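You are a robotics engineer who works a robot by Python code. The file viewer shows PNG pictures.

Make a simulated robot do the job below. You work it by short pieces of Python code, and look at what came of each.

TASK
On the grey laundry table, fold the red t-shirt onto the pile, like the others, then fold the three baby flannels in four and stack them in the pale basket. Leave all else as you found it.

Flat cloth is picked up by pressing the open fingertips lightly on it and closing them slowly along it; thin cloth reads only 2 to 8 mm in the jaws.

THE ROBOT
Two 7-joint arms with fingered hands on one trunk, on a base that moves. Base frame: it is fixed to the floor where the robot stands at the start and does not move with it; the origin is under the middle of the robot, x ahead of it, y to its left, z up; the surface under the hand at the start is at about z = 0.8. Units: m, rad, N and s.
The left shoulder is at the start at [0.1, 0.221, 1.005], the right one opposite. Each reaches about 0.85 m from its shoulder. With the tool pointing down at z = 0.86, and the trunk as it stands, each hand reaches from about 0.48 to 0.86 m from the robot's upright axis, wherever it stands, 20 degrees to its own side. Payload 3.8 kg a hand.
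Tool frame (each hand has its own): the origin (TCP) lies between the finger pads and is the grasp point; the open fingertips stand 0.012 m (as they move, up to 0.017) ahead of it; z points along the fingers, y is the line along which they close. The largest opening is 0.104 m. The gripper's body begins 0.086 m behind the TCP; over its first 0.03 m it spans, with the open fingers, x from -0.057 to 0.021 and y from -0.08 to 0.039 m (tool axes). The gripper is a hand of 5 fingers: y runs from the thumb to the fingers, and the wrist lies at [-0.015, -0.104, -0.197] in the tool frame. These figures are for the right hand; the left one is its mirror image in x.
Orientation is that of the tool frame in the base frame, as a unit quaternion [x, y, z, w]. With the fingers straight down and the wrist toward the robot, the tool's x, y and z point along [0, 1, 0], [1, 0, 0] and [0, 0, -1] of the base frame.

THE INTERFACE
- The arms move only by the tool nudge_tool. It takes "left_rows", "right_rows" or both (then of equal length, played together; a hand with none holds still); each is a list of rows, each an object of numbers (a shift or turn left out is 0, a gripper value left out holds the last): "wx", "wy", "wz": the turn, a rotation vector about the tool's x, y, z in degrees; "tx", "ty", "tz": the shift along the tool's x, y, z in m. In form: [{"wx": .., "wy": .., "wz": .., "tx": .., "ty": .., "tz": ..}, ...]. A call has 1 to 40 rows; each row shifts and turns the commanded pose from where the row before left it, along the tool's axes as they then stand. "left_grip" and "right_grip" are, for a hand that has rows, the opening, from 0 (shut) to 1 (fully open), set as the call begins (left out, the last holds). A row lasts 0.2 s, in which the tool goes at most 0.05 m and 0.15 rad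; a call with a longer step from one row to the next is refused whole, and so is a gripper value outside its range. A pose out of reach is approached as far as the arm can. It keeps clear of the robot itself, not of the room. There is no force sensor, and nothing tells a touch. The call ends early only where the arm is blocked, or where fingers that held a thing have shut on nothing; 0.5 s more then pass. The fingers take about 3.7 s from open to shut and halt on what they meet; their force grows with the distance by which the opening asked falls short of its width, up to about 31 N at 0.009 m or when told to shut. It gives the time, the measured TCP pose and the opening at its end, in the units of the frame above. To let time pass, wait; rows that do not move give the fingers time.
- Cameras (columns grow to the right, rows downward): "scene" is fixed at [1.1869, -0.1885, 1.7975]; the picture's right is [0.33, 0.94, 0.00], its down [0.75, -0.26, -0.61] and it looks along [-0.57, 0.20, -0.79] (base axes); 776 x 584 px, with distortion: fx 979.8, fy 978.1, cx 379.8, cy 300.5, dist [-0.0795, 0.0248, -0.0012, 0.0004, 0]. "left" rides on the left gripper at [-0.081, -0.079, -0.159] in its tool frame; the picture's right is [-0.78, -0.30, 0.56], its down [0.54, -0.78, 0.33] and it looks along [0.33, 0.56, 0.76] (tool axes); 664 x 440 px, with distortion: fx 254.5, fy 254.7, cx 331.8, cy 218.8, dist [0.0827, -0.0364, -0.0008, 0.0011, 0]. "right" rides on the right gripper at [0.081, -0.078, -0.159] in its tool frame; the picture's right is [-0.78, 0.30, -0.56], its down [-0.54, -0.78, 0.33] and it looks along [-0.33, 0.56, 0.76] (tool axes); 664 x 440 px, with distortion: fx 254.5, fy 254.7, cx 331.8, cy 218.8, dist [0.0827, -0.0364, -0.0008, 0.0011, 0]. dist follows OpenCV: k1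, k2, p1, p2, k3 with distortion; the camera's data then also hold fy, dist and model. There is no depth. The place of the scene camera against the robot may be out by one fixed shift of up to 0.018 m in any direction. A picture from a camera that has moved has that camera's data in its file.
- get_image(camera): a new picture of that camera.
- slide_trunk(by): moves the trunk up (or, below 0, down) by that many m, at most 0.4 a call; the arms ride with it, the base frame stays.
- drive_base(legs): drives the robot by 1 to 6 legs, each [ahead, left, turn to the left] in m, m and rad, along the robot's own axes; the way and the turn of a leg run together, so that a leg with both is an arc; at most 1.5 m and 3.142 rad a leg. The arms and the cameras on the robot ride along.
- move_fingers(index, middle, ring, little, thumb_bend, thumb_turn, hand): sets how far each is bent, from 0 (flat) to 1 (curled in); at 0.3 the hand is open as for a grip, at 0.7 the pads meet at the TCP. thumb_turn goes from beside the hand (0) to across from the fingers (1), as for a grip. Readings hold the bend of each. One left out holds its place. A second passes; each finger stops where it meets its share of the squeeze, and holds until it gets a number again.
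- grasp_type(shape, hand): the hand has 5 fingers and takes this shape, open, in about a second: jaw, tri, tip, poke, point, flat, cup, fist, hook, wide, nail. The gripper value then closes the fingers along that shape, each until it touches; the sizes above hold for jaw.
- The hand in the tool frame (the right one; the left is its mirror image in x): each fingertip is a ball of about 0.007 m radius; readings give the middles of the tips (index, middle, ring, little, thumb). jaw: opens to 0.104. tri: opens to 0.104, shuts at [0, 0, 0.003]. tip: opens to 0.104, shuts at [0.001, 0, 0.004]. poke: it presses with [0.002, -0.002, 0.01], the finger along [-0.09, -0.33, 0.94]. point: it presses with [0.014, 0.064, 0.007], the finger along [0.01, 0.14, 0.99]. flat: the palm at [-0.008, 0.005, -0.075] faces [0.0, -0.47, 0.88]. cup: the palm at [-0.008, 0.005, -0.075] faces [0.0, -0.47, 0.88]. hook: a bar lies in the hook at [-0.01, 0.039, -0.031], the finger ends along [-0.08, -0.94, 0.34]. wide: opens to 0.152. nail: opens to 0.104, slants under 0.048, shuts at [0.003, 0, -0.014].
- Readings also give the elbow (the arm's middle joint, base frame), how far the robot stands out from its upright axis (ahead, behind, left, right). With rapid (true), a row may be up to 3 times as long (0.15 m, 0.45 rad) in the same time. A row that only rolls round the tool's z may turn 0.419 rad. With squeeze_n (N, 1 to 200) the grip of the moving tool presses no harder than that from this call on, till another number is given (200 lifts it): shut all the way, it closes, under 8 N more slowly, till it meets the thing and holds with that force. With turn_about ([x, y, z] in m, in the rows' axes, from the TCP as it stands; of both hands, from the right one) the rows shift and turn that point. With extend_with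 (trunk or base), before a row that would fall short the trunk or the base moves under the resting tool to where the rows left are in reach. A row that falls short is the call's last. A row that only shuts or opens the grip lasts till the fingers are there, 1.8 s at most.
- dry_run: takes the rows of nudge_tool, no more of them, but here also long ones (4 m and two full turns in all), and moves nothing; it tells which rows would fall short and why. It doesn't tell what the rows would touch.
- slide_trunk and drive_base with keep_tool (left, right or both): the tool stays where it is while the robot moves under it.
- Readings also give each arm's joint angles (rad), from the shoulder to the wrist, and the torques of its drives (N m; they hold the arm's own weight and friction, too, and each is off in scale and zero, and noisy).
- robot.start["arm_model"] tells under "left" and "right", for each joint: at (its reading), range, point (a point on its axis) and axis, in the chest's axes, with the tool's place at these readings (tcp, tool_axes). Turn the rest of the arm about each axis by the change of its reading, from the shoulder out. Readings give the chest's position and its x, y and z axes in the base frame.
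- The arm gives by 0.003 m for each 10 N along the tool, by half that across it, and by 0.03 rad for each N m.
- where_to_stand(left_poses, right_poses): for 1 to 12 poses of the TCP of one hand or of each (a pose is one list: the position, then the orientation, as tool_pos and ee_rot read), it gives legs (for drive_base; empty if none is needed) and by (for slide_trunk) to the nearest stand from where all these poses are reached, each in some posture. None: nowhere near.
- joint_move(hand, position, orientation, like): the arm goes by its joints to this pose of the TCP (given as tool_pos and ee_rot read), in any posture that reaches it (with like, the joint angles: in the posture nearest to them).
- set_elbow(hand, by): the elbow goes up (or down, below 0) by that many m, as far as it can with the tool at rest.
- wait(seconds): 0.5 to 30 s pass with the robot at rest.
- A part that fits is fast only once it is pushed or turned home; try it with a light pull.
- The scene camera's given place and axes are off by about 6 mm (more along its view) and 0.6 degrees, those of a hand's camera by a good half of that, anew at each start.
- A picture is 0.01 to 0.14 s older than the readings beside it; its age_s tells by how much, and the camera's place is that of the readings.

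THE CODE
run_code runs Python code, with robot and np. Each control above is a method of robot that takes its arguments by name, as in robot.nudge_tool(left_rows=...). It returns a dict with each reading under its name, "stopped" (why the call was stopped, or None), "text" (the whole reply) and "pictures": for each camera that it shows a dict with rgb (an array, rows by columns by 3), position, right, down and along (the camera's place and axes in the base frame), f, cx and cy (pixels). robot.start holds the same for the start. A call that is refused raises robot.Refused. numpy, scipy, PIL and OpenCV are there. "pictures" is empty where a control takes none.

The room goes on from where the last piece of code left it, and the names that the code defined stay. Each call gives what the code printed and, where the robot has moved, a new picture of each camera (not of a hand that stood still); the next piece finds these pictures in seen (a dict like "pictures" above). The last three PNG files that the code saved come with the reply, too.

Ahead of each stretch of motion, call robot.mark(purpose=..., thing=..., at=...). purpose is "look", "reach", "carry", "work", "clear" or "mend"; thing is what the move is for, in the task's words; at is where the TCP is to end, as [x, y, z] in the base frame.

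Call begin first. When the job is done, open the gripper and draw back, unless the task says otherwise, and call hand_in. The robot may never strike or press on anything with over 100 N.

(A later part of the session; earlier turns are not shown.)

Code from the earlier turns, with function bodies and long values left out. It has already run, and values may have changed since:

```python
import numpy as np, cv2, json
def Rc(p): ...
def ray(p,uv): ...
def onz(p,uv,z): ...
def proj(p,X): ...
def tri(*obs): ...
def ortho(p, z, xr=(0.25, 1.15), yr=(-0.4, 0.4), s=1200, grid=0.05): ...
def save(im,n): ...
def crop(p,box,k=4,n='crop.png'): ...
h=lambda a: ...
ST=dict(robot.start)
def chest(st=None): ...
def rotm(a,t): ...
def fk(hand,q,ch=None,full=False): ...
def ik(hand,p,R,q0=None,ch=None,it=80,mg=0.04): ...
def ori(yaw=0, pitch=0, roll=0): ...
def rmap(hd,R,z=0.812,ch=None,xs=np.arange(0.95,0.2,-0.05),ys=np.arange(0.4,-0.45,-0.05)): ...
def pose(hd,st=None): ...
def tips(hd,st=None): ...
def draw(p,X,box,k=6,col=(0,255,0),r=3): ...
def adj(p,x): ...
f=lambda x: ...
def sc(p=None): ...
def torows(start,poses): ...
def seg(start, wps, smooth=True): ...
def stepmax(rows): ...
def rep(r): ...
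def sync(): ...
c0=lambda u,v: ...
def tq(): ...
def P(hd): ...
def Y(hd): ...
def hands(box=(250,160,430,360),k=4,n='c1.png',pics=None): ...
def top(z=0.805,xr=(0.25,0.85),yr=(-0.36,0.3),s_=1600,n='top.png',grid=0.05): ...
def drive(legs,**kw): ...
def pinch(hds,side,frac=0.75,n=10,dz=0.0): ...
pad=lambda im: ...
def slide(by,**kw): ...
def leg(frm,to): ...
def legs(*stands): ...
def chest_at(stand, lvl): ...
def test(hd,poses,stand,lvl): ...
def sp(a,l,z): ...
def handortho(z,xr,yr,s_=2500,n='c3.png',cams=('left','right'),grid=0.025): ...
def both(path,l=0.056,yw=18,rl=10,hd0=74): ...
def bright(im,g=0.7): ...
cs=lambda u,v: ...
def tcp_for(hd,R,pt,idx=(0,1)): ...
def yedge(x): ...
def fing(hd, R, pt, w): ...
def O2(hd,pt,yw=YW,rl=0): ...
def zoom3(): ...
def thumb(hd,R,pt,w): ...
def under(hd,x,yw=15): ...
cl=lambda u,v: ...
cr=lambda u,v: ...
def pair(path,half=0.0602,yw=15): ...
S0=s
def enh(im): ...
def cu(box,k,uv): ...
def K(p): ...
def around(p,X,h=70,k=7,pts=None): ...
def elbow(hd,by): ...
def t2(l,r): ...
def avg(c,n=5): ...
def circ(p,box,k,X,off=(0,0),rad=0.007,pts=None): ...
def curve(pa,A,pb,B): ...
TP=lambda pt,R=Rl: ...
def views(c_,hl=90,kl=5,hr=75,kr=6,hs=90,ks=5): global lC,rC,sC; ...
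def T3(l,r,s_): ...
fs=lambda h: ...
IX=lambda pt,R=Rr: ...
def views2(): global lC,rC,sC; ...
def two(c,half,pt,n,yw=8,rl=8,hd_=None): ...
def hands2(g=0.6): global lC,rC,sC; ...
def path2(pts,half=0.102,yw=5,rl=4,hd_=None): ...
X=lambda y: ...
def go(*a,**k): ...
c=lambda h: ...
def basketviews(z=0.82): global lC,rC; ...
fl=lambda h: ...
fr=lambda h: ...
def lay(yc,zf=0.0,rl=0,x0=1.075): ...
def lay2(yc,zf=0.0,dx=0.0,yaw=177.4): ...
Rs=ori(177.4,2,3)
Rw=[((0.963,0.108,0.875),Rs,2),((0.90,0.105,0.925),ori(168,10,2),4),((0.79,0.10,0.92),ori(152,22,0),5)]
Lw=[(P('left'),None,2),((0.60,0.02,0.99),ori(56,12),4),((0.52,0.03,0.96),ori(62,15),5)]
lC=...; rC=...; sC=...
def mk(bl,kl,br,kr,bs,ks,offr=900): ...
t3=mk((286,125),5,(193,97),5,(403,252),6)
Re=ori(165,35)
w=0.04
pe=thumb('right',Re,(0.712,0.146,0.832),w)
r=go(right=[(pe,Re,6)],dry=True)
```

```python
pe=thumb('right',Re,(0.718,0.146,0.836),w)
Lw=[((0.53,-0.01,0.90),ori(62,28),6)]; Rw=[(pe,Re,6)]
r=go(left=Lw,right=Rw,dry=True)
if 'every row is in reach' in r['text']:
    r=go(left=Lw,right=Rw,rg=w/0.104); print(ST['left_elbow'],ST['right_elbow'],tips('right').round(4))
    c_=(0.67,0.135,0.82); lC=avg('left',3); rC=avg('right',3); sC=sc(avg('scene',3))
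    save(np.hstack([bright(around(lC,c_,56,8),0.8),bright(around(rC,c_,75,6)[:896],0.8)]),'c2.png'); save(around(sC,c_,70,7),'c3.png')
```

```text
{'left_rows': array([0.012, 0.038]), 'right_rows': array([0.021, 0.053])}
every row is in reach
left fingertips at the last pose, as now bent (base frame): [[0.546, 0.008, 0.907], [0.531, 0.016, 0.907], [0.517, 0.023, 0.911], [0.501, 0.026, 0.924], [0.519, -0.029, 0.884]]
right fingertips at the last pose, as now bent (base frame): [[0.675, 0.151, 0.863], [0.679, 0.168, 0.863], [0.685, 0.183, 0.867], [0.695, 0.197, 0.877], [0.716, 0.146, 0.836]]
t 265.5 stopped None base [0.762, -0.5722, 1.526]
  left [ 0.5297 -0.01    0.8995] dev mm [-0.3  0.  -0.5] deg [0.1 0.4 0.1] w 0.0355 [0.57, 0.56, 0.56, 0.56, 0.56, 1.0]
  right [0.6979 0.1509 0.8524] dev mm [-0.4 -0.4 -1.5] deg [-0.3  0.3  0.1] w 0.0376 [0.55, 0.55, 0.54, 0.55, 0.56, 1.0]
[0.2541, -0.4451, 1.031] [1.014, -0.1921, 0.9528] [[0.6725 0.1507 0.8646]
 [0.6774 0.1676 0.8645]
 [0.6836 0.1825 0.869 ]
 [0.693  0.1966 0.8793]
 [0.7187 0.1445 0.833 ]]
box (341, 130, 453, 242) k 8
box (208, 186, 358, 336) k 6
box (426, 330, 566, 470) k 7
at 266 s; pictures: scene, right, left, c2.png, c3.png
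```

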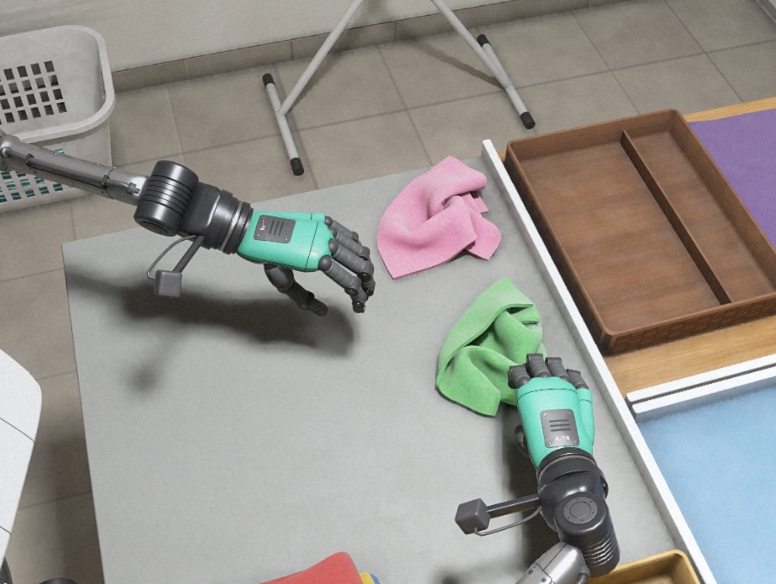

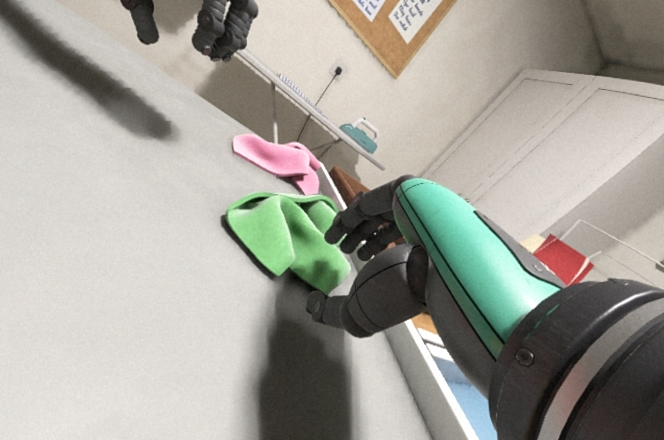

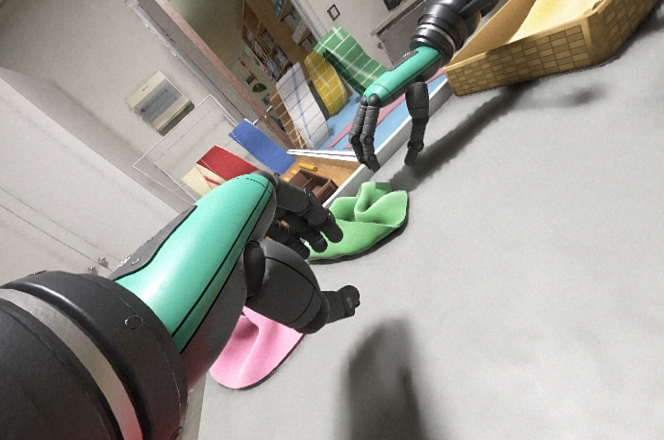

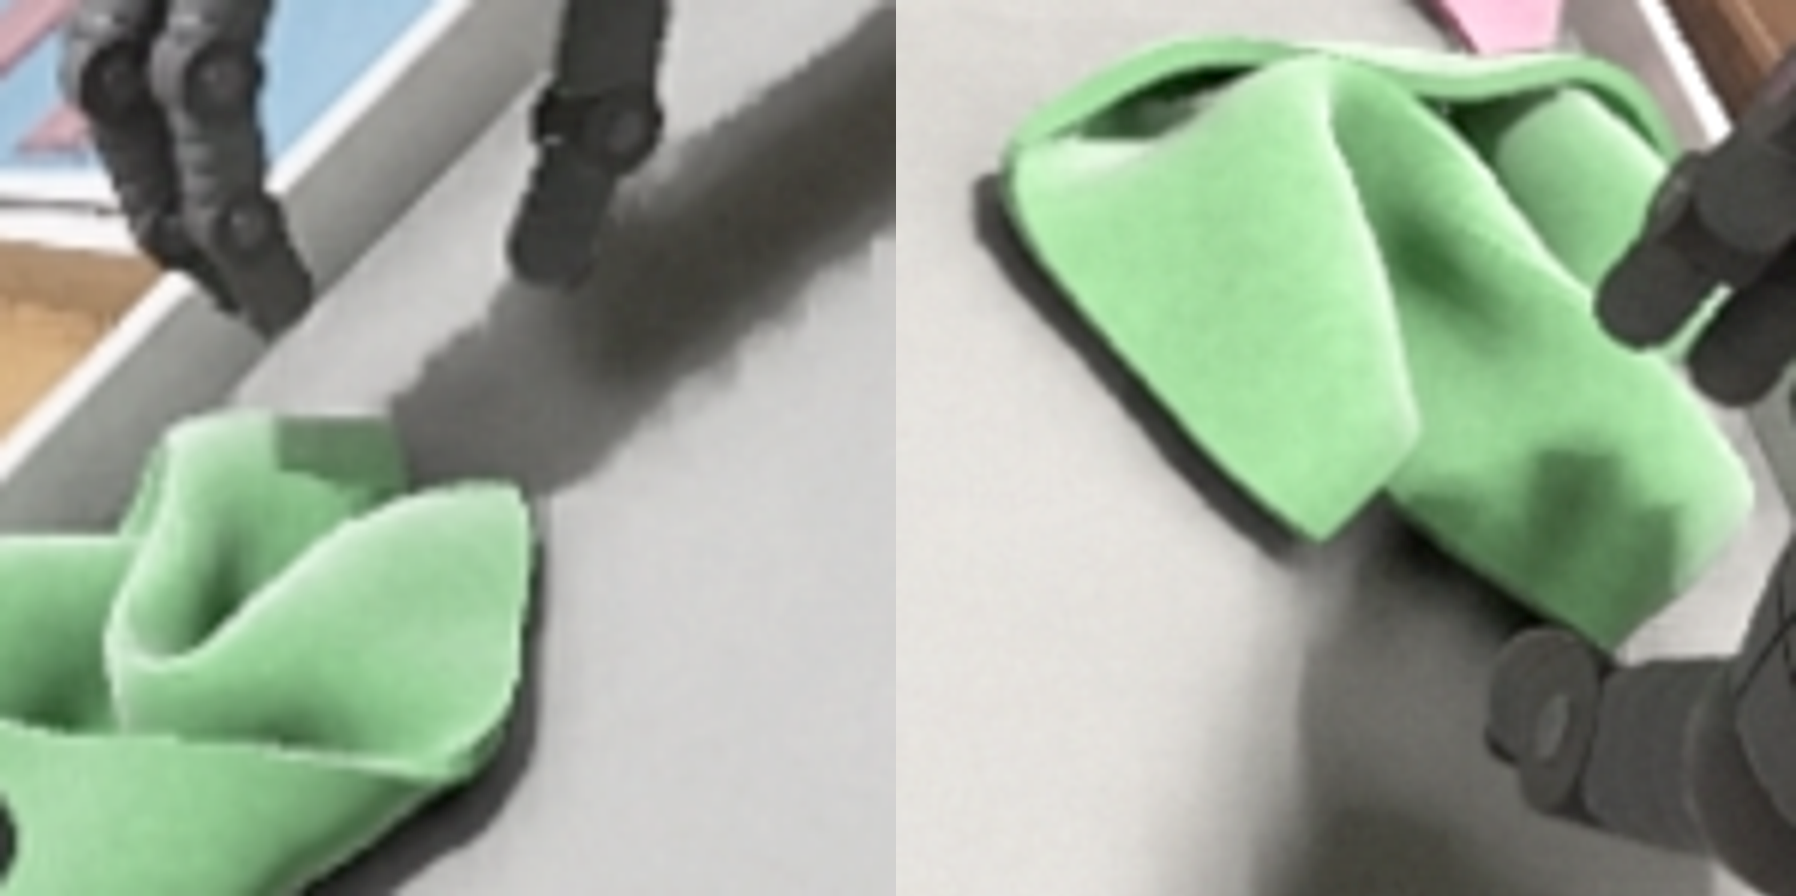

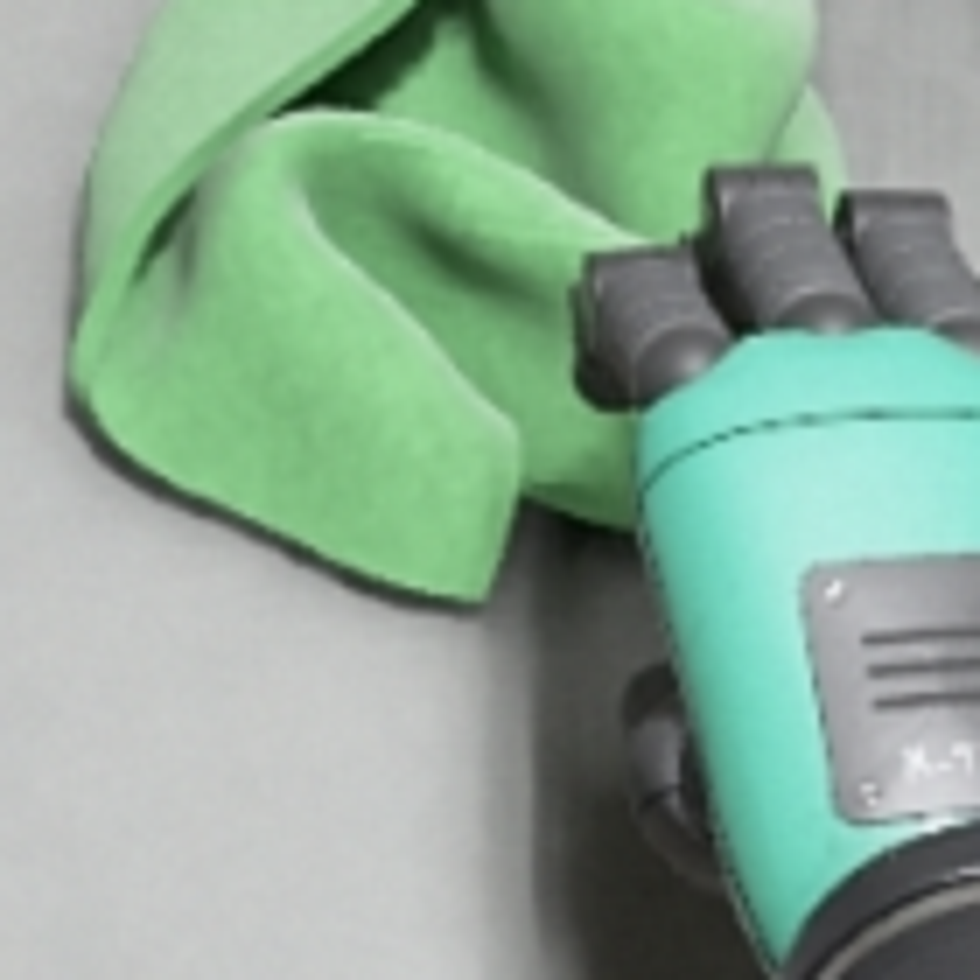

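```python
fl=lambda h:np.array(cu((341,130),8,h)); fr=lambda h:np.array(cu((208,186),6,(h[0]-896,h[1]))); fs=lambda h:np.array(cu((426,330),7,h))
T=tips('right')
dl=(fl((552,245))-proj(lC,[T[4]])[0]+fl((278,297))-proj(lC,[T[0]])[0])/2; dr=(fr((1535,678))-proj(rC,[T[4]])[0]+fr((1640,305))-proj(rC,[T[0]])[0])/2
print(fl((552,245))-proj(lC,[T[4]])[0],fl((278,297))-proj(lC,[T[0]])[0],fr((1535,678))-proj(rC,[T[4]])[0],fr((1640,305))-proj(rC,[T[0]])[0])
print('E',tri((lC,fl((524,490))-dl),(rC,fr((1322,542))-dr)),tri((lC,fl((524,490))-dl),(sC,fs((483,600)))))
print('F',tri((lC,fl((392,418))-dl),(rC,fr((1615,655))-dr)))
print('ridge end',tri((lC,fl((425,490))-dl),(rC,fr((1420,425))-dr)),tri((lC,fl((425,490))-dl),(sC,fs((520,440)))))
print('hem E-arc'); curve(lC,[fl(h)-dl for h in[(528,540),(524,600),(518,660),(505,715),(470,760)]],rC,np.array([fr(h)-dr for h in[(1322,542),(1230,470),(1130,362),(1050,262),(1008,195),(1012,145)]]))
print('table z by shadow tip',tri((lC,fl((545,525))-dl),(rC,fr((1280,562))-dr)))
```

```text
[-1.91733343  4.83321406] [-0.59093612  4.96310868] [ 0.03765487 -3.72242113] [1.1995477  3.29485567]
E (array([0.68  , 0.1329, 0.8114]), [0.0013, 0.0013]) (array([0.6811, 0.1298, 0.8101]), [0.002, 0.002])
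F (array([0.6891, 0.1798, 0.8161]), [0.0009, 0.0009])
ridge end (array([0.6677, 0.1403, 0.8244]), [0.0032, 0.0032]) (array([0.6661, 0.1394, 0.8238]), [0.003, 0.003])
hem E-arc
(array([0.6682, 0.1163, 0.8128]), [0.0, 0.0]) 25
(array([0.6561, 0.1049, 0.8129]), [0.0, 0.0]) 41
(array([0.6417, 0.087 , 0.8181]), [0.0, 0.0]) 73
(array([0.6338, 0.0863, 0.8143]), [0.0008, 0.0008]) 78
(array([0.6274, 0.0928, 0.8078]), [0.0, 0.0]) 70
table z by shadow tip (array([0.6783, 0.1308, 0.8045]), [0.0014, 0.0014])
at 266 s; pictures: none, as the robot has not moved
```

```python
print('2nd hem'); curve(lC,[fl(h)-dl for h in[(392,418),(350,417),(300,416),(250,412),(205,418),(170,438)]],rC,np.array([fr(h)-dr for h in[(1615,655),(1660,612),(1700,575),(1735,540),(1752,505),(1742,470)]]))
print('S0'); curve(lC,[fl(h)-dl for h in[(392,418),(350,417),(300,416),(250,412),(205,418),(170,438)]],S0,np.array([cu((425,270),7,h) for h in[(785,965),(815,905),(850,830),(880,770),(897,715),(885,680)]]))
print('1st hem'); curve(lC,[fl(h)-dl for h in[(398,440),(405,465),(410,485)]],rC,np.array([fr(h)-dr for h in[(1615,655),(1540,610),(1460,555),(1385,490)]]))
ln=np.array([onz(S0,[cu((425,270),7,h)],0.803)[0] for h in[(785,990),(700,985),(600,960),(540,935)]]); print('shadow',ln.round(3))
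```

```text
2nd hem
(array([0.6891, 0.1798, 0.8161]), [0.0009, 0.0009]) 0
(array([0.6848, 0.185 , 0.8195]), [0.0, 0.0]) 12
(array([0.6792, 0.1916, 0.8247]), [0.0, 0.0]) 32
(array([0.6738, 0.1979, 0.8305]), [0.0001, 0.0001]) 54
(array([0.6671, 0.2025, 0.8352]), [0.0, 0.0]) 78
(array([0.6591, 0.2036, 0.8367]), [0.0005, 0.0005]) 99
S0
(array([0.6894, 0.1796, 0.8151]), [0.0001, 0.0001]) 5
(array([0.6848, 0.1852, 0.8194]), [0.0, 0.0]) 20
(array([0.6793, 0.1915, 0.8247]), [0.0002, 0.0002]) 34
(array([0.6739, 0.198 , 0.8305]), [0.0001, 0.0001]) 51
(array([0.6678, 0.2041, 0.8343]), [0.0001, 0.0001]) 69
(array([0.6604, 0.2079, 0.8354]), [0.0, 0.0]) 89
1st hem
(array([0.6837, 0.1707, 0.8156]), [0.0, 0.0]) 28
(array([0.6789, 0.1639, 0.8143]), [0.0, 0.0]) 48
(array([0.675 , 0.1584, 0.8135]), [0.0, 0.0]) 64
shadow [[0.69  0.18  0.803]
 [0.685 0.166 0.803]
 [0.675 0.153 0.803]
 [0.667 0.145 0.803]]
at 266 s; pictures: none, as the robot has not moved
```

```python
s=sc(); save(bright(crop(s,(0,300,200,584),4,None),0.7),'c3.png')
for uv in[(40,400),(36,440),(15,520),(6,560)]:
    print(uv,[onz(s,[uv],z)[0].round(3).tolist() for z in(0.8,1.0,1.1)])
Rf_=ori(170,42); wf=0.046
poses=[(thumb('right',Rf_,pt,wf),Rf_) for pt in[(0.705,0.19,0.822),(0.664,0.197,0.8125),(0.66,0.185,0.828)]]
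for st in[(0.762,-0.53,1.526),(0.74,-0.52,1.526),(0.70,-0.52,1.526)]:
    print(st,test('right',poses,st,0.0),test('right',[((1.0,0.2,0.95),ori(87,8)),((1.0,0.06,0.87),ori(87,35)),((0.77,0.0,0.83),ori(92,38,4))],st,0.0),test('left',[((0.57,0.0,0.83),ori(82,38,-4))],st,0.0))
```

```text
(40, 400) [[0.484, -0.374, 0.8], [0.622, -0.336, 1.0], [0.691, -0.317, 1.1]]
(36, 440) [[0.537, -0.386, 0.8], [0.664, -0.346, 1.0], [0.728, -0.325, 1.1]]
(15, 520) [[0.631, -0.422, 0.8], [0.739, -0.374, 1.0], [0.794, -0.351, 1.1]]
(6, 560) [[0.675, -0.437, 0.8], [0.775, -0.387, 1.0], [0.824, -0.361, 1.1]]
(0.762, -0.53, 1.526) ['ok(q4 0.19 q6 -1.16)', '15mm(q4 0.32 q6 -1.03)', '3mm(q4 0.19 q6 -1.11)'] ['ok(q4 1.34 q6 -0.85)', 'ok(q4 2.33 q6 -0.99)', 'ok(q4 2.29 q6 -1.53)'] ['20mm(q4 2.47 q6 -0.75)']
(0.74, -0.52, 1.526) ['ok(q4 0.59 q6 -1.04)', '2mm(q4 0.19 q6 -1.14)', 'ok(q4 0.56 q6 -1.05)'] ['ok(q4 1.39 q6 -0.87)', 'ok(q4 2.35 q6 -0.95)', 'ok(q4 2.37 q6 -1.54)'] ['31mm(q4 2.47 q6 -0.82)']
(0.7, -0.52, 1.526) ['ok(q4 0.64 q6 -1.08)', 'ok(q4 0.42 q6 -1.10)', 'ok(q4 0.66 q6 -1.01)'] ['ok(q4 1.36 q6 -0.89)', 'ok(q4 2.32 q6 -0.84)', 'ok(q4 2.44 q6 -1.47)'] ['30mm(q4 2.47 q6 -1.01)']
at 266 s; pictures: c3.png
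```

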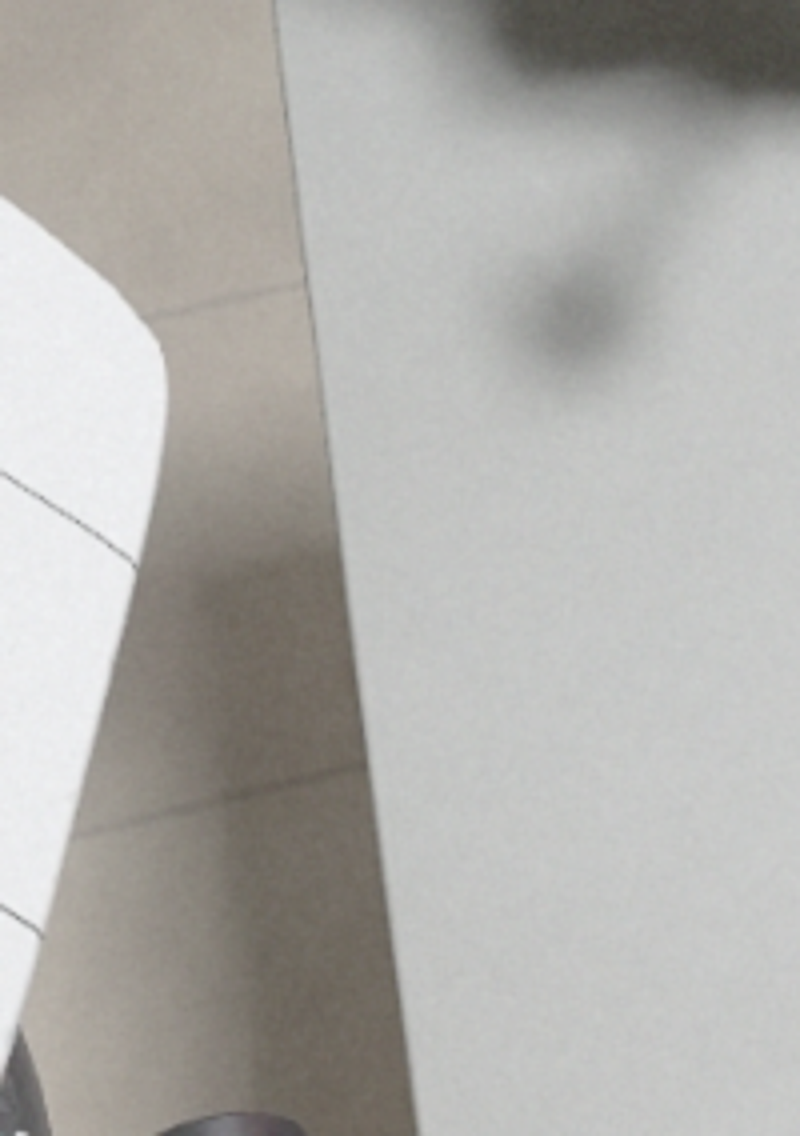

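```python
robot.mark(purpose='reach',thing='green flannel',at=[0.64,0.19,0.85])
r=drive(legs((0.71,-0.523,1.526)),keep_tool='right'); print(ST['left_elbow'],ST['right_elbow'],ST['stands out'])
TR=lambda pt:thumb('right',Rf_,pt,wf)
Rw=[(TR((0.712,0.188,0.826)),Rf_,4)]
r=go(right=Rw,dry=True)
if 'every row is in reach' in r['text'] and not ST['stopped']:
    r=go(right=Rw,rg=wf/0.104); print(ST['left_elbow'],ST['right_elbow'],tips('right').round(4))
    c_=(0.68,0.19,0.825); lC=avg('left',3); rC=avg('right',3)
    save(np.hstack([bright(around(lC,c_,56,8),0.8),bright(around(rC,c_,75,6)[:896],0.8)]),'c2.png')
```

```text
t 267.9 stopped None base [0.7074, -0.5264, 1.525]
  left [0.4759 0.039  0.8986] dev mm [0. 0. 0.] deg [0. 0. 0.] w 0.0355 [0.57, 0.56, 0.56, 0.56, 0.57, 1.0]
  right [0.6963 0.1506 0.852 ] dev mm [0. 0. 0.] deg [0. 0. 0.] w 0.0376 [0.55, 0.55, 0.54, 0.55, 0.56, 1.0]
[0.2011, -0.3962, 1.0309] [1.057, -0.172, 0.941] [0.73, 0.36, 0.58, 0.41]
{'right_rows': array([0.01 , 0.037])}
every row is in reach
right fingertips at the last pose, as now bent (base frame): [[0.669, 0.189, 0.864], [0.672, 0.206, 0.864], [0.677, 0.221, 0.868], [0.687, 0.236, 0.877], [0.711, 0.188, 0.828]]
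t 269.3 stopped None base [0.7074, -0.5265, 1.525]
  left [0.4767 0.0386 0.8992] dev mm [ 0.8 -0.4  0.6] deg [ 0.   0.  -0.1] w 0.0355 [0.57, 0.56, 0.56, 0.56, 0.57, 1.0]
  right [0.6926 0.1908 0.8486] dev mm [ 0.6 -0.7  0.3] deg [-0.1  0.1  0.2] w 0.0428 [0.52, 0.52, 0.52, 0.52, 0.54, 1.0]
[0.2011, -0.3962, 1.0309] [0.9821, -0.1499, 0.9371] [[0.6669 0.1893 0.866 ]
 [0.6701 0.2059 0.8655]
 [0.6747 0.222  0.8695]
 [0.6842 0.2363 0.8794]
 [0.7129 0.1871 0.8259]]
box (366, 96, 478, 208) k 8
box (232, 202, 382, 352) k 6
at 269 s; pictures: scene, right, left, c2.png
```

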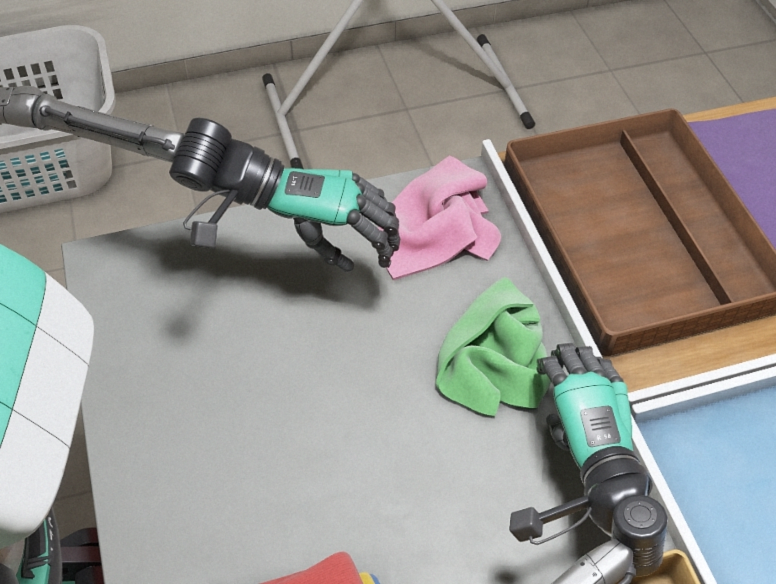

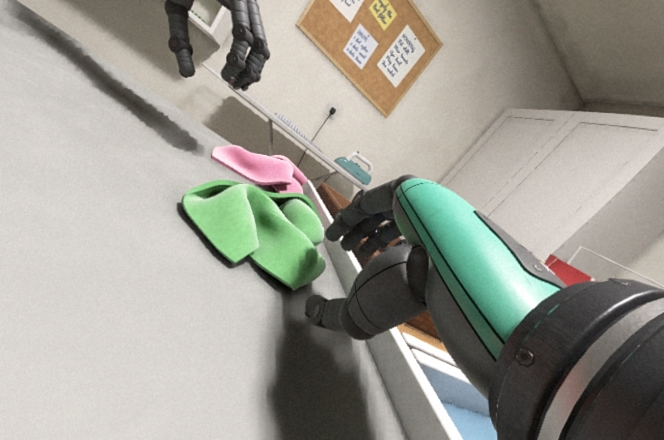

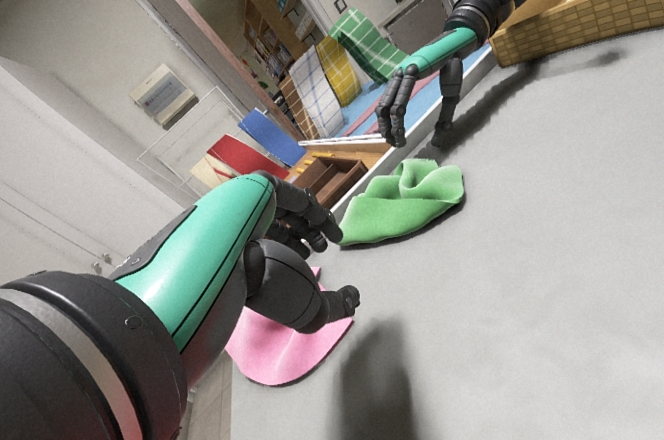

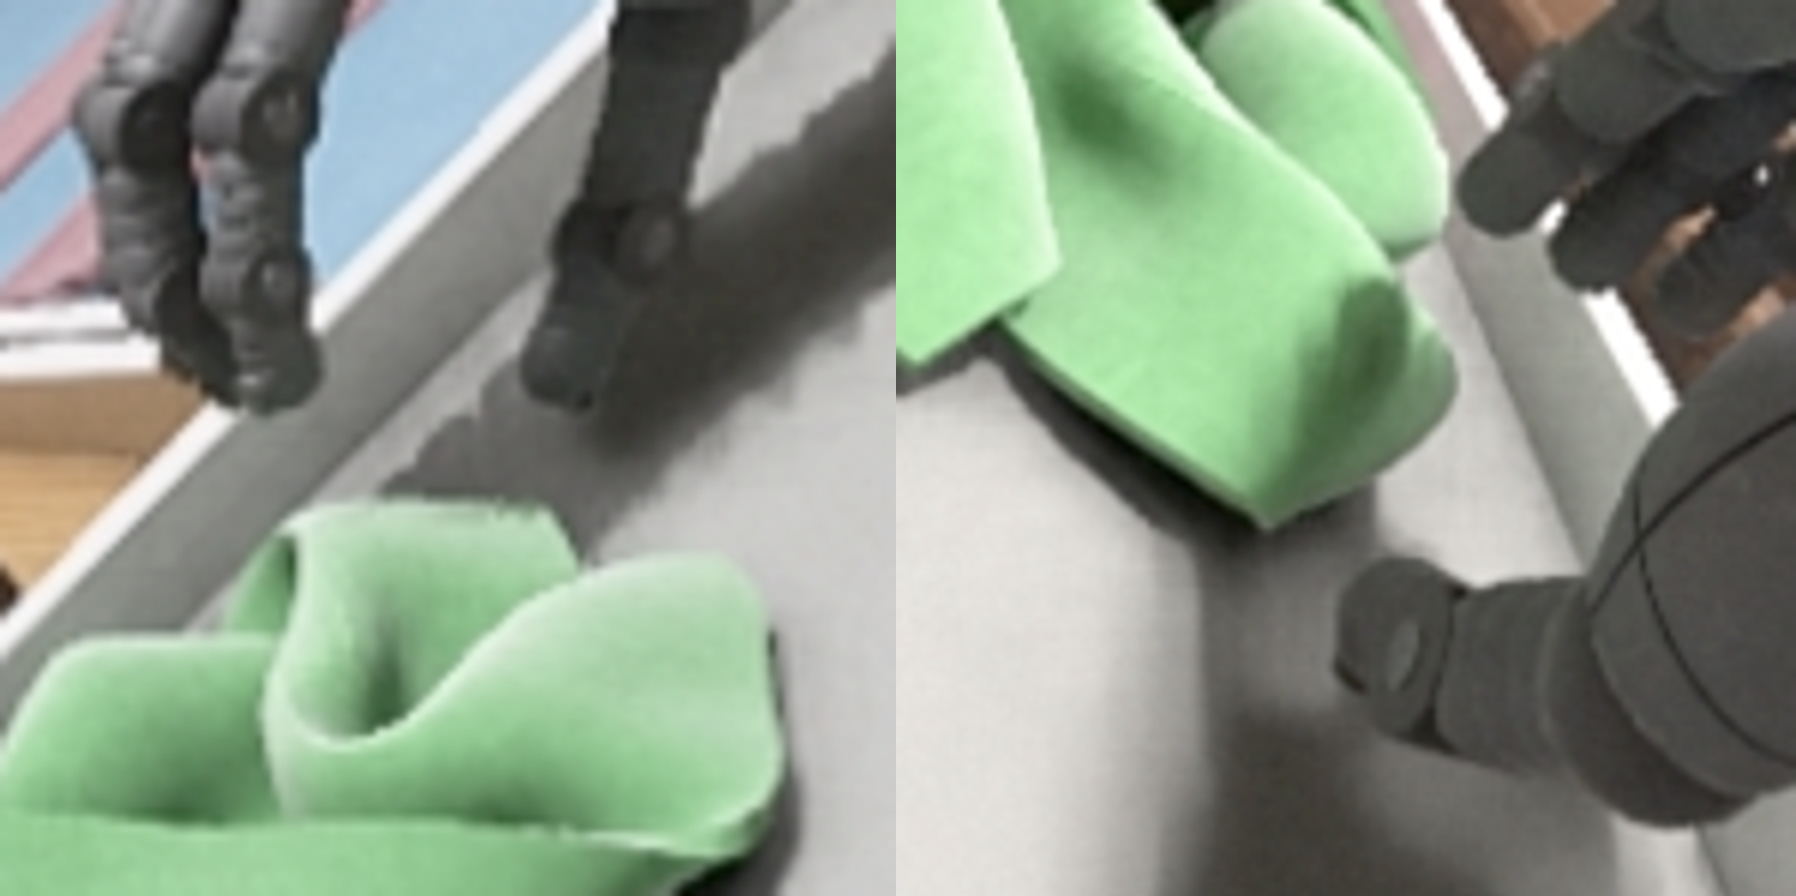

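```python
fl=lambda h:np.array(cu((366,96),8,h)); fr=lambda h:np.array(cu((232,202),6,(h[0]-896,h[1])))
T=tips('right')
a=[fl((565,365))-proj(lC,[T[4]])[0],fl((280,368))-proj(lC,[T[0]])[0]]; b=[fr((1385,608))-proj(rC,[T[4]])[0],fr((1503,190))-proj(rC,[T[0]])[0]]
print(a,b); dl=np.mean(a,0); dr=np.mean(b,0)
print('F',tri((lC,fl((548,512))-dl),(rC,fr((1268,530))-dr)))
curve(lC,[fl(h)-dl for h in[(500,507),(450,502),(400,498),(350,500),(305,515)]],rC,np.array([fr(h)-dr for h in[(1268,530),(1330,497),(1380,468),(1425,428),(1455,385),(1445,340)]]))
r=elbow('right',0.06)
```

```text
[array([-2.03662609,  5.47709229]), array([-1.32747426,  4.87304126])] [array([-1.17449257, -2.36502944]), array([-0.07058511,  2.47613664])]
F (array([0.689 , 0.1808, 0.8138]), [0.0022, 0.0022])
(array([0.6859, 0.1854, 0.8166]), [0.0, 0.0]) 7
(array([0.6822, 0.1916, 0.8214]), [0.0001, 0.0001]) 25
(array([0.678 , 0.1974, 0.8264]), [0.0001, 0.0001]) 45
(array([0.6726, 0.2024, 0.8312]), [0.0001, 0.0001]) 63
(array([0.6659, 0.2066, 0.834 ]), [0.0, 0.0]) 78
right None [0.9869, -0.1472, 0.952] [1.7, 0.239, -1.367, 0.646, 2.716, -1.042, -1.529] 270.2
at 270 s; pictures: scene
```

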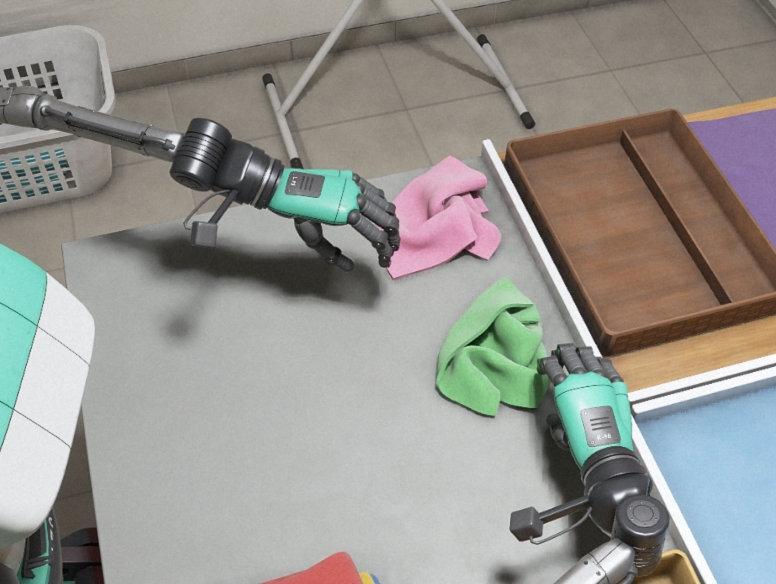

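```python
Rw=[(TR((0.694,0.198,0.8135)),Rf_,2),(TR((0.663,0.2025,0.8125)),Rf_,4),(TR((0.660,0.196,0.820)),Rf_,2),(TR((0.659,0.191,0.828)),Rf_,2)]
r=go(right=Rw,dry=True,smooth=False)
if 'every row is in reach' in r['text']:
    r=go(right=Rw,smooth=False); print(ST['right_elbow'],tips('right').round(4))
    c_=(0.665,0.19,0.835); lC=avg('left',2); rC=avg('right',2)
    save(np.hstack([bright(around(lC,c_,56,8),0.8),bright(around(rC,c_,75,6)[:896],0.8)]),'c2.png')
```

```text
{'right_rows': array([0.012, 0.   ])}
right hand would fall short: row 5 (row 5: the arm is stretched; short by 0.006 m and 0.0 rad; another posture of the arm reaches the last pose; with extend_with the robot looks for a place from which the rows are in reach)
right fingertips at the last pose, as now bent (base frame): [[0.615, 0.193, 0.868], [0.618, 0.21, 0.868], [0.622, 0.226, 0.871], [0.632, 0.239, 0.881], [0.661, 0.191, 0.828]]
at 270 s; pictures: scene
```

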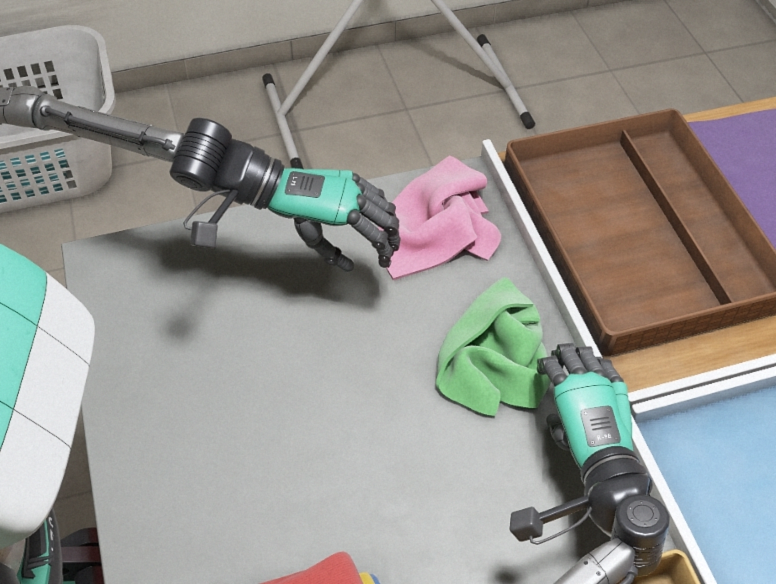

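```python
for yw in(167,165.5):
    Rf_=ori(yw,42)
    Rw=[(TR((0.694,0.197,0.8135)),Rf_,2),(TR((0.663,0.203,0.8125)),Rf_,4),(TR((0.660,0.196,0.820)),Rf_,2),(TR((0.659,0.191,0.828)),Rf_,2)]
    r=go(right=Rw,dry=True,smooth=False)
    if 'every row is in reach' in r['text']:
        r=go(right=Rw,smooth=False); print(ST['right_elbow'],tips('right').round(4))
        c_=(0.665,0.19,0.835); lC=avg('left',2); rC=avg('right',2)
        save(np.hstack([bright(around(lC,c_,56,8),0.8),bright(around(rC,c_,75,6)[:896],0.8)]),'c2.png'); break
```

```text
{'right_rows': array([0.012, 0.026])}
every row is in reach
right fingertips at the last pose, as now bent (base frame): [[0.614, 0.195, 0.868], [0.618, 0.212, 0.868], [0.624, 0.228, 0.871], [0.634, 0.241, 0.881], [0.661, 0.191, 0.828]]
t 272.5 stopped None base [0.7074, -0.5265, 1.525]
  left [0.4765 0.0387 0.8989] dev mm [ 0.6 -0.3  0.3] deg [ 0.   0.  -0.1] w 0.0355 [0.57, 0.56, 0.56, 0.56, 0.56, 1.0]
  right [0.6401 0.1949 0.8498] dev mm [ 0.9 -0.7 -0.5] deg [-0.2  0.1  0.2] w 0.0451 [0.52, 0.52, 0.52, 0.52, 0.52, 1.0]
[0.9592, -0.147, 0.935] [[0.6144 0.1948 0.8671]
 [0.6184 0.2112 0.8667]
 [0.6238 0.2271 0.8707]
 [0.634  0.2408 0.8805]
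 [0.6613 0.1898 0.8265]]
box (355, 98, 467, 210) k 8
box (247, 227, 397, 377) k 6
at 273 s; pictures: scene, right, c2.png
```

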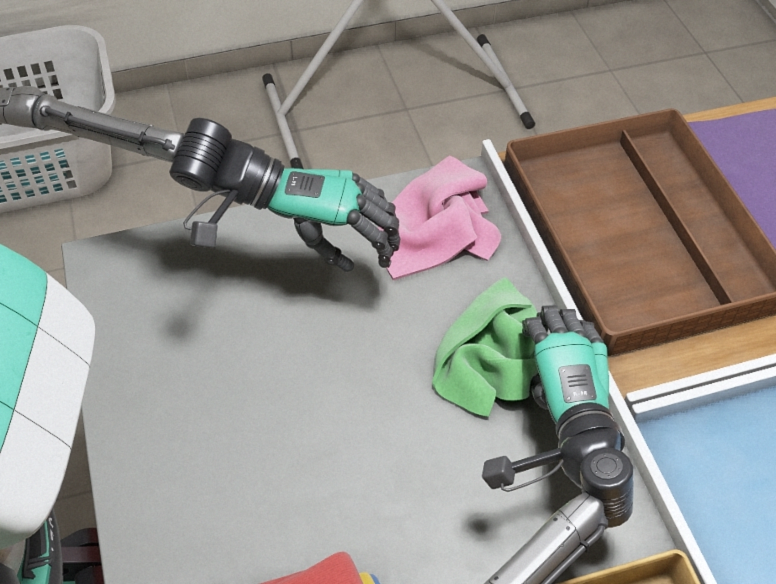

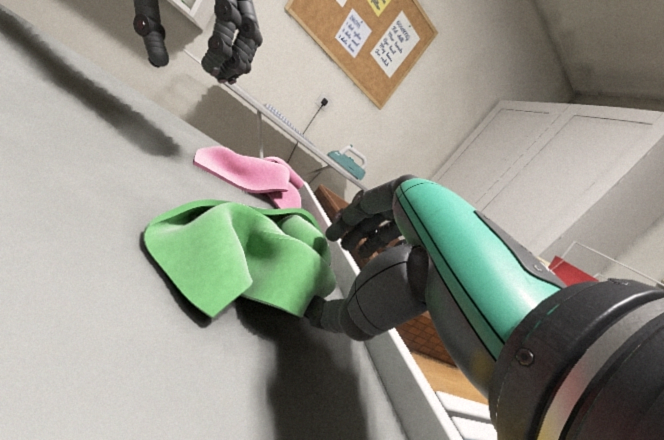

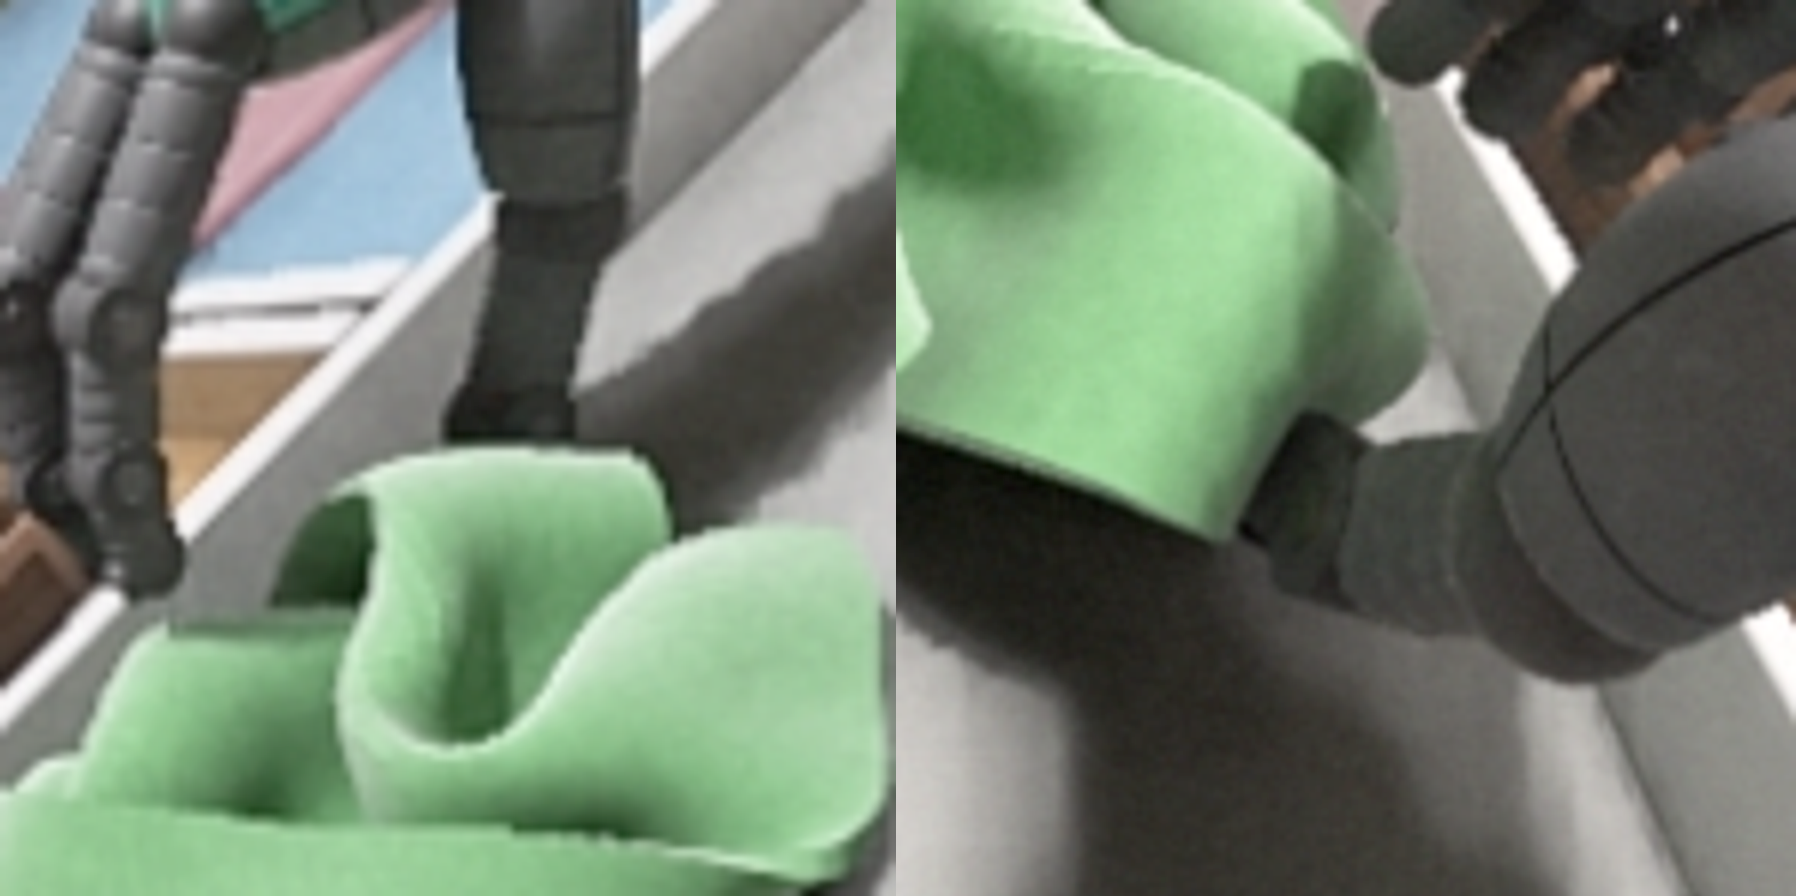

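```python
fl=lambda h:np.array(cu((355,98),8,h)); fr=lambda h:np.array(cu((247,227),6,(h[0]-896,h[1])))
T=tips('right'); dl=fl((143,558))-proj(lC,[T[0]])[0]; print(dl); dr=np.array([-0.5,0.])
F_=tri((lC,fl((645,458))-dl),(rC,fr((1225,543))-dr)); print('F',F_,'thumb',T[4].round(4))
curve(lC,[fl(h)-dl for h in[(590,450),(530,445),(470,447),(410,457),(360,478)]],rC,np.array([fr(h)-dr for h in[(1225,543),(1250,490),(1275,445),(1305,408),(1355,422),(1400,395),(1428,350)]]))
curve(lC,[fl(h)-dl for h in[(660,490),(670,535)]],rC,np.array([fr(h)-dr for h in[(1225,543),(1120,490),(1000,450),(896,420)]]))
save(np.hstack([circ(lC,(385,130,455,190),14,T,dl),circ(rC,(270,255,354,339),10,T)]),'c2.png')
```

```text
[-1.57095417  4.67507784]
F (array([0.6824, 0.1667, 0.8288]), [0.0049, 0.0049]) thumb [0.6613 0.1898 0.8265]
(array([0.6798, 0.171 , 0.8305]), [0.0006, 0.0006]) 0
(array([0.6733, 0.1741, 0.8374]), [0.0, 0.0]) 30
(array([0.6689, 0.1823, 0.8414]), [0.0, 0.0]) 62
(array([0.6638, 0.1913, 0.8442]), [0.0, 0.0]) 85
(array([0.6568, 0.1968, 0.8459]), [0.0001, 0.0001]) 99
(array([0.6722, 0.1492, 0.8276]), [0.0, 0.0]) 66
(array([0.6666, 0.1448, 0.823 ]), [0.0, 0.0]) 89
at 273 s; pictures: c2.png
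```

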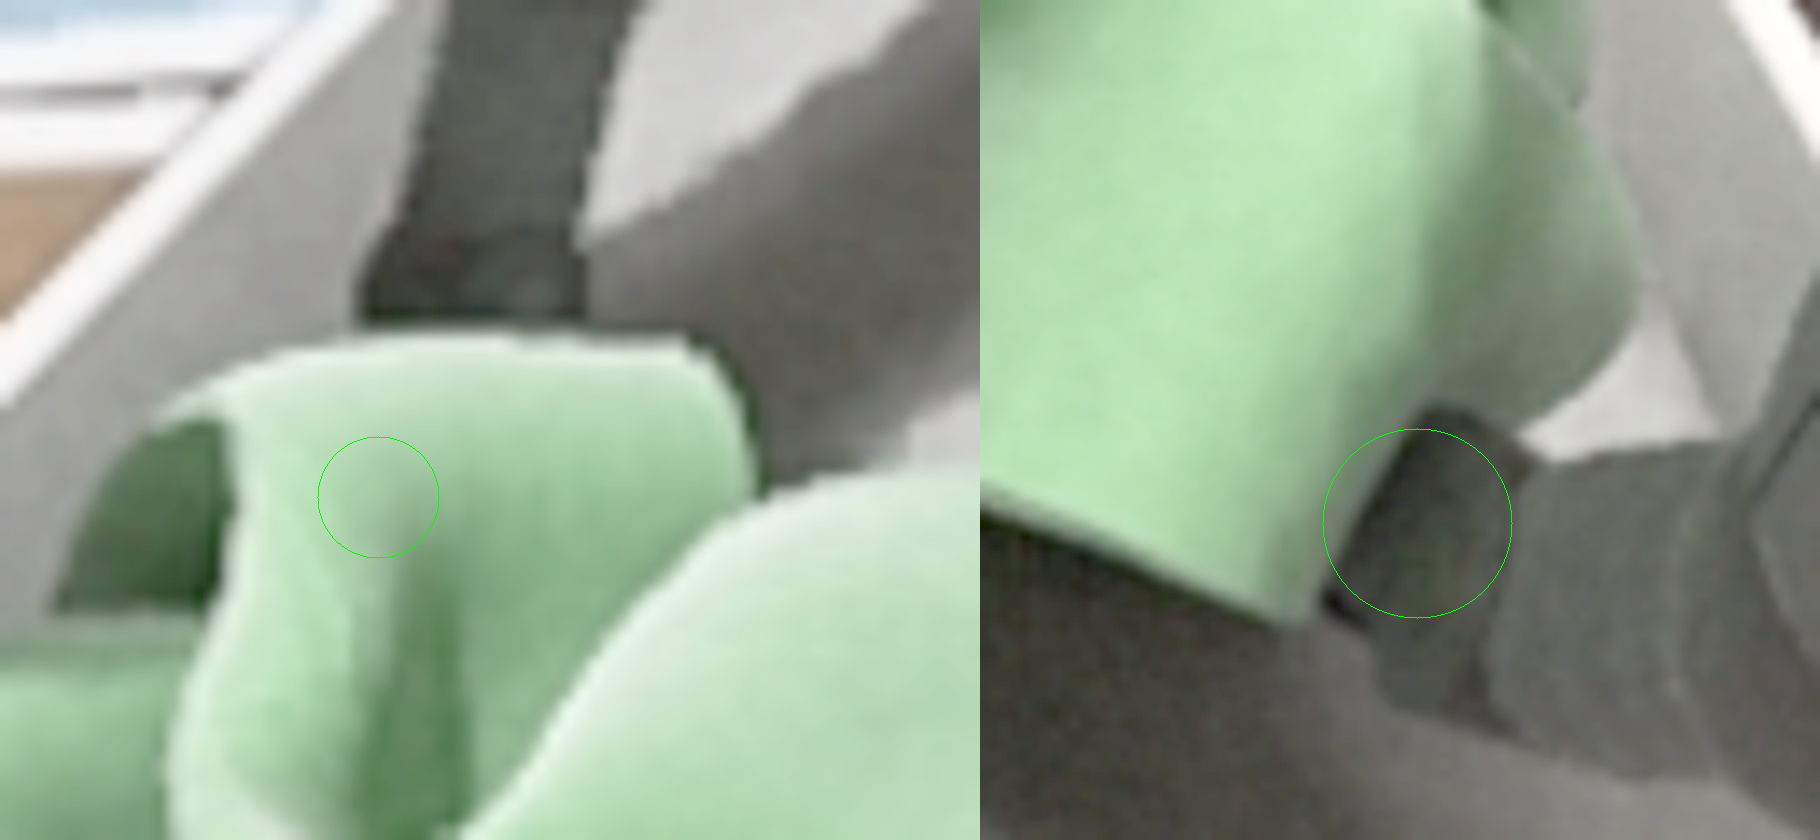

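```python
p0=P('right')-0.8*0.0225*Y('right')+[-0.002,-0.002,0]
Rw=[(p0,None,8),(p0,None,2),(p0+[0.008,-0.012,0.05],ori(163,38),3)]
r=go(right=Rw,dry=True)
if 'every row is in reach' in r['text']:
    robot.mark(purpose='work',thing='green flannel',at=[0.74,0.06,1.10])
    r=go(right=Rw,rg=0); print(ST['right_elbow'],ST['right_fingertips'])
    c_=P('right')-[0,0,0.015]; lC=avg('left',1); rC=avg('right',1)
    save(np.hstack([bright(around(lC,c_,56,8),0.8),bright(around(rC,c_,75,6)[:896],0.8)]),'c2.png')
```

```text
{'right_rows': array([0.026, 0.033])}
every row is in reach
right fingertips at the last pose, as now bent (base frame): [[0.632, 0.18, 0.904], [0.637, 0.197, 0.904], [0.644, 0.212, 0.908], [0.655, 0.225, 0.918], [0.681, 0.171, 0.866]]
t 275.6 stopped None base [0.7074, -0.5265, 1.525]
  left [0.4764 0.0385 0.8988] dev mm [ 0.5 -0.5  0.2] deg [ 0.   0.  -0.1] w 0.0355 [0.57, 0.56, 0.56, 0.56, 0.57, 1.0]
  right [0.6591 0.1777 0.8881] dev mm [ 0.8 -0.9 -0.2] deg [ 0.3  0.  -0.1] w 0.0 [0.7, 0.69, 0.72, 0.72, 0.68, 1.0]
[1.0179, -0.1551, 0.9521] [[0.0071, 0.0032, 0.0036], [-0.0124, 0.0057, 0.0061], [-0.0284, -0.0012, 0.0007], [-0.0427, 0.0013, -0.012], [0.0009, -0.0105, 0.0029]]
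box (343, 79, 455, 191) k 8
box (242, 203, 392, 353) k 6
at 276 s; pictures: scene, right, c2.png
```

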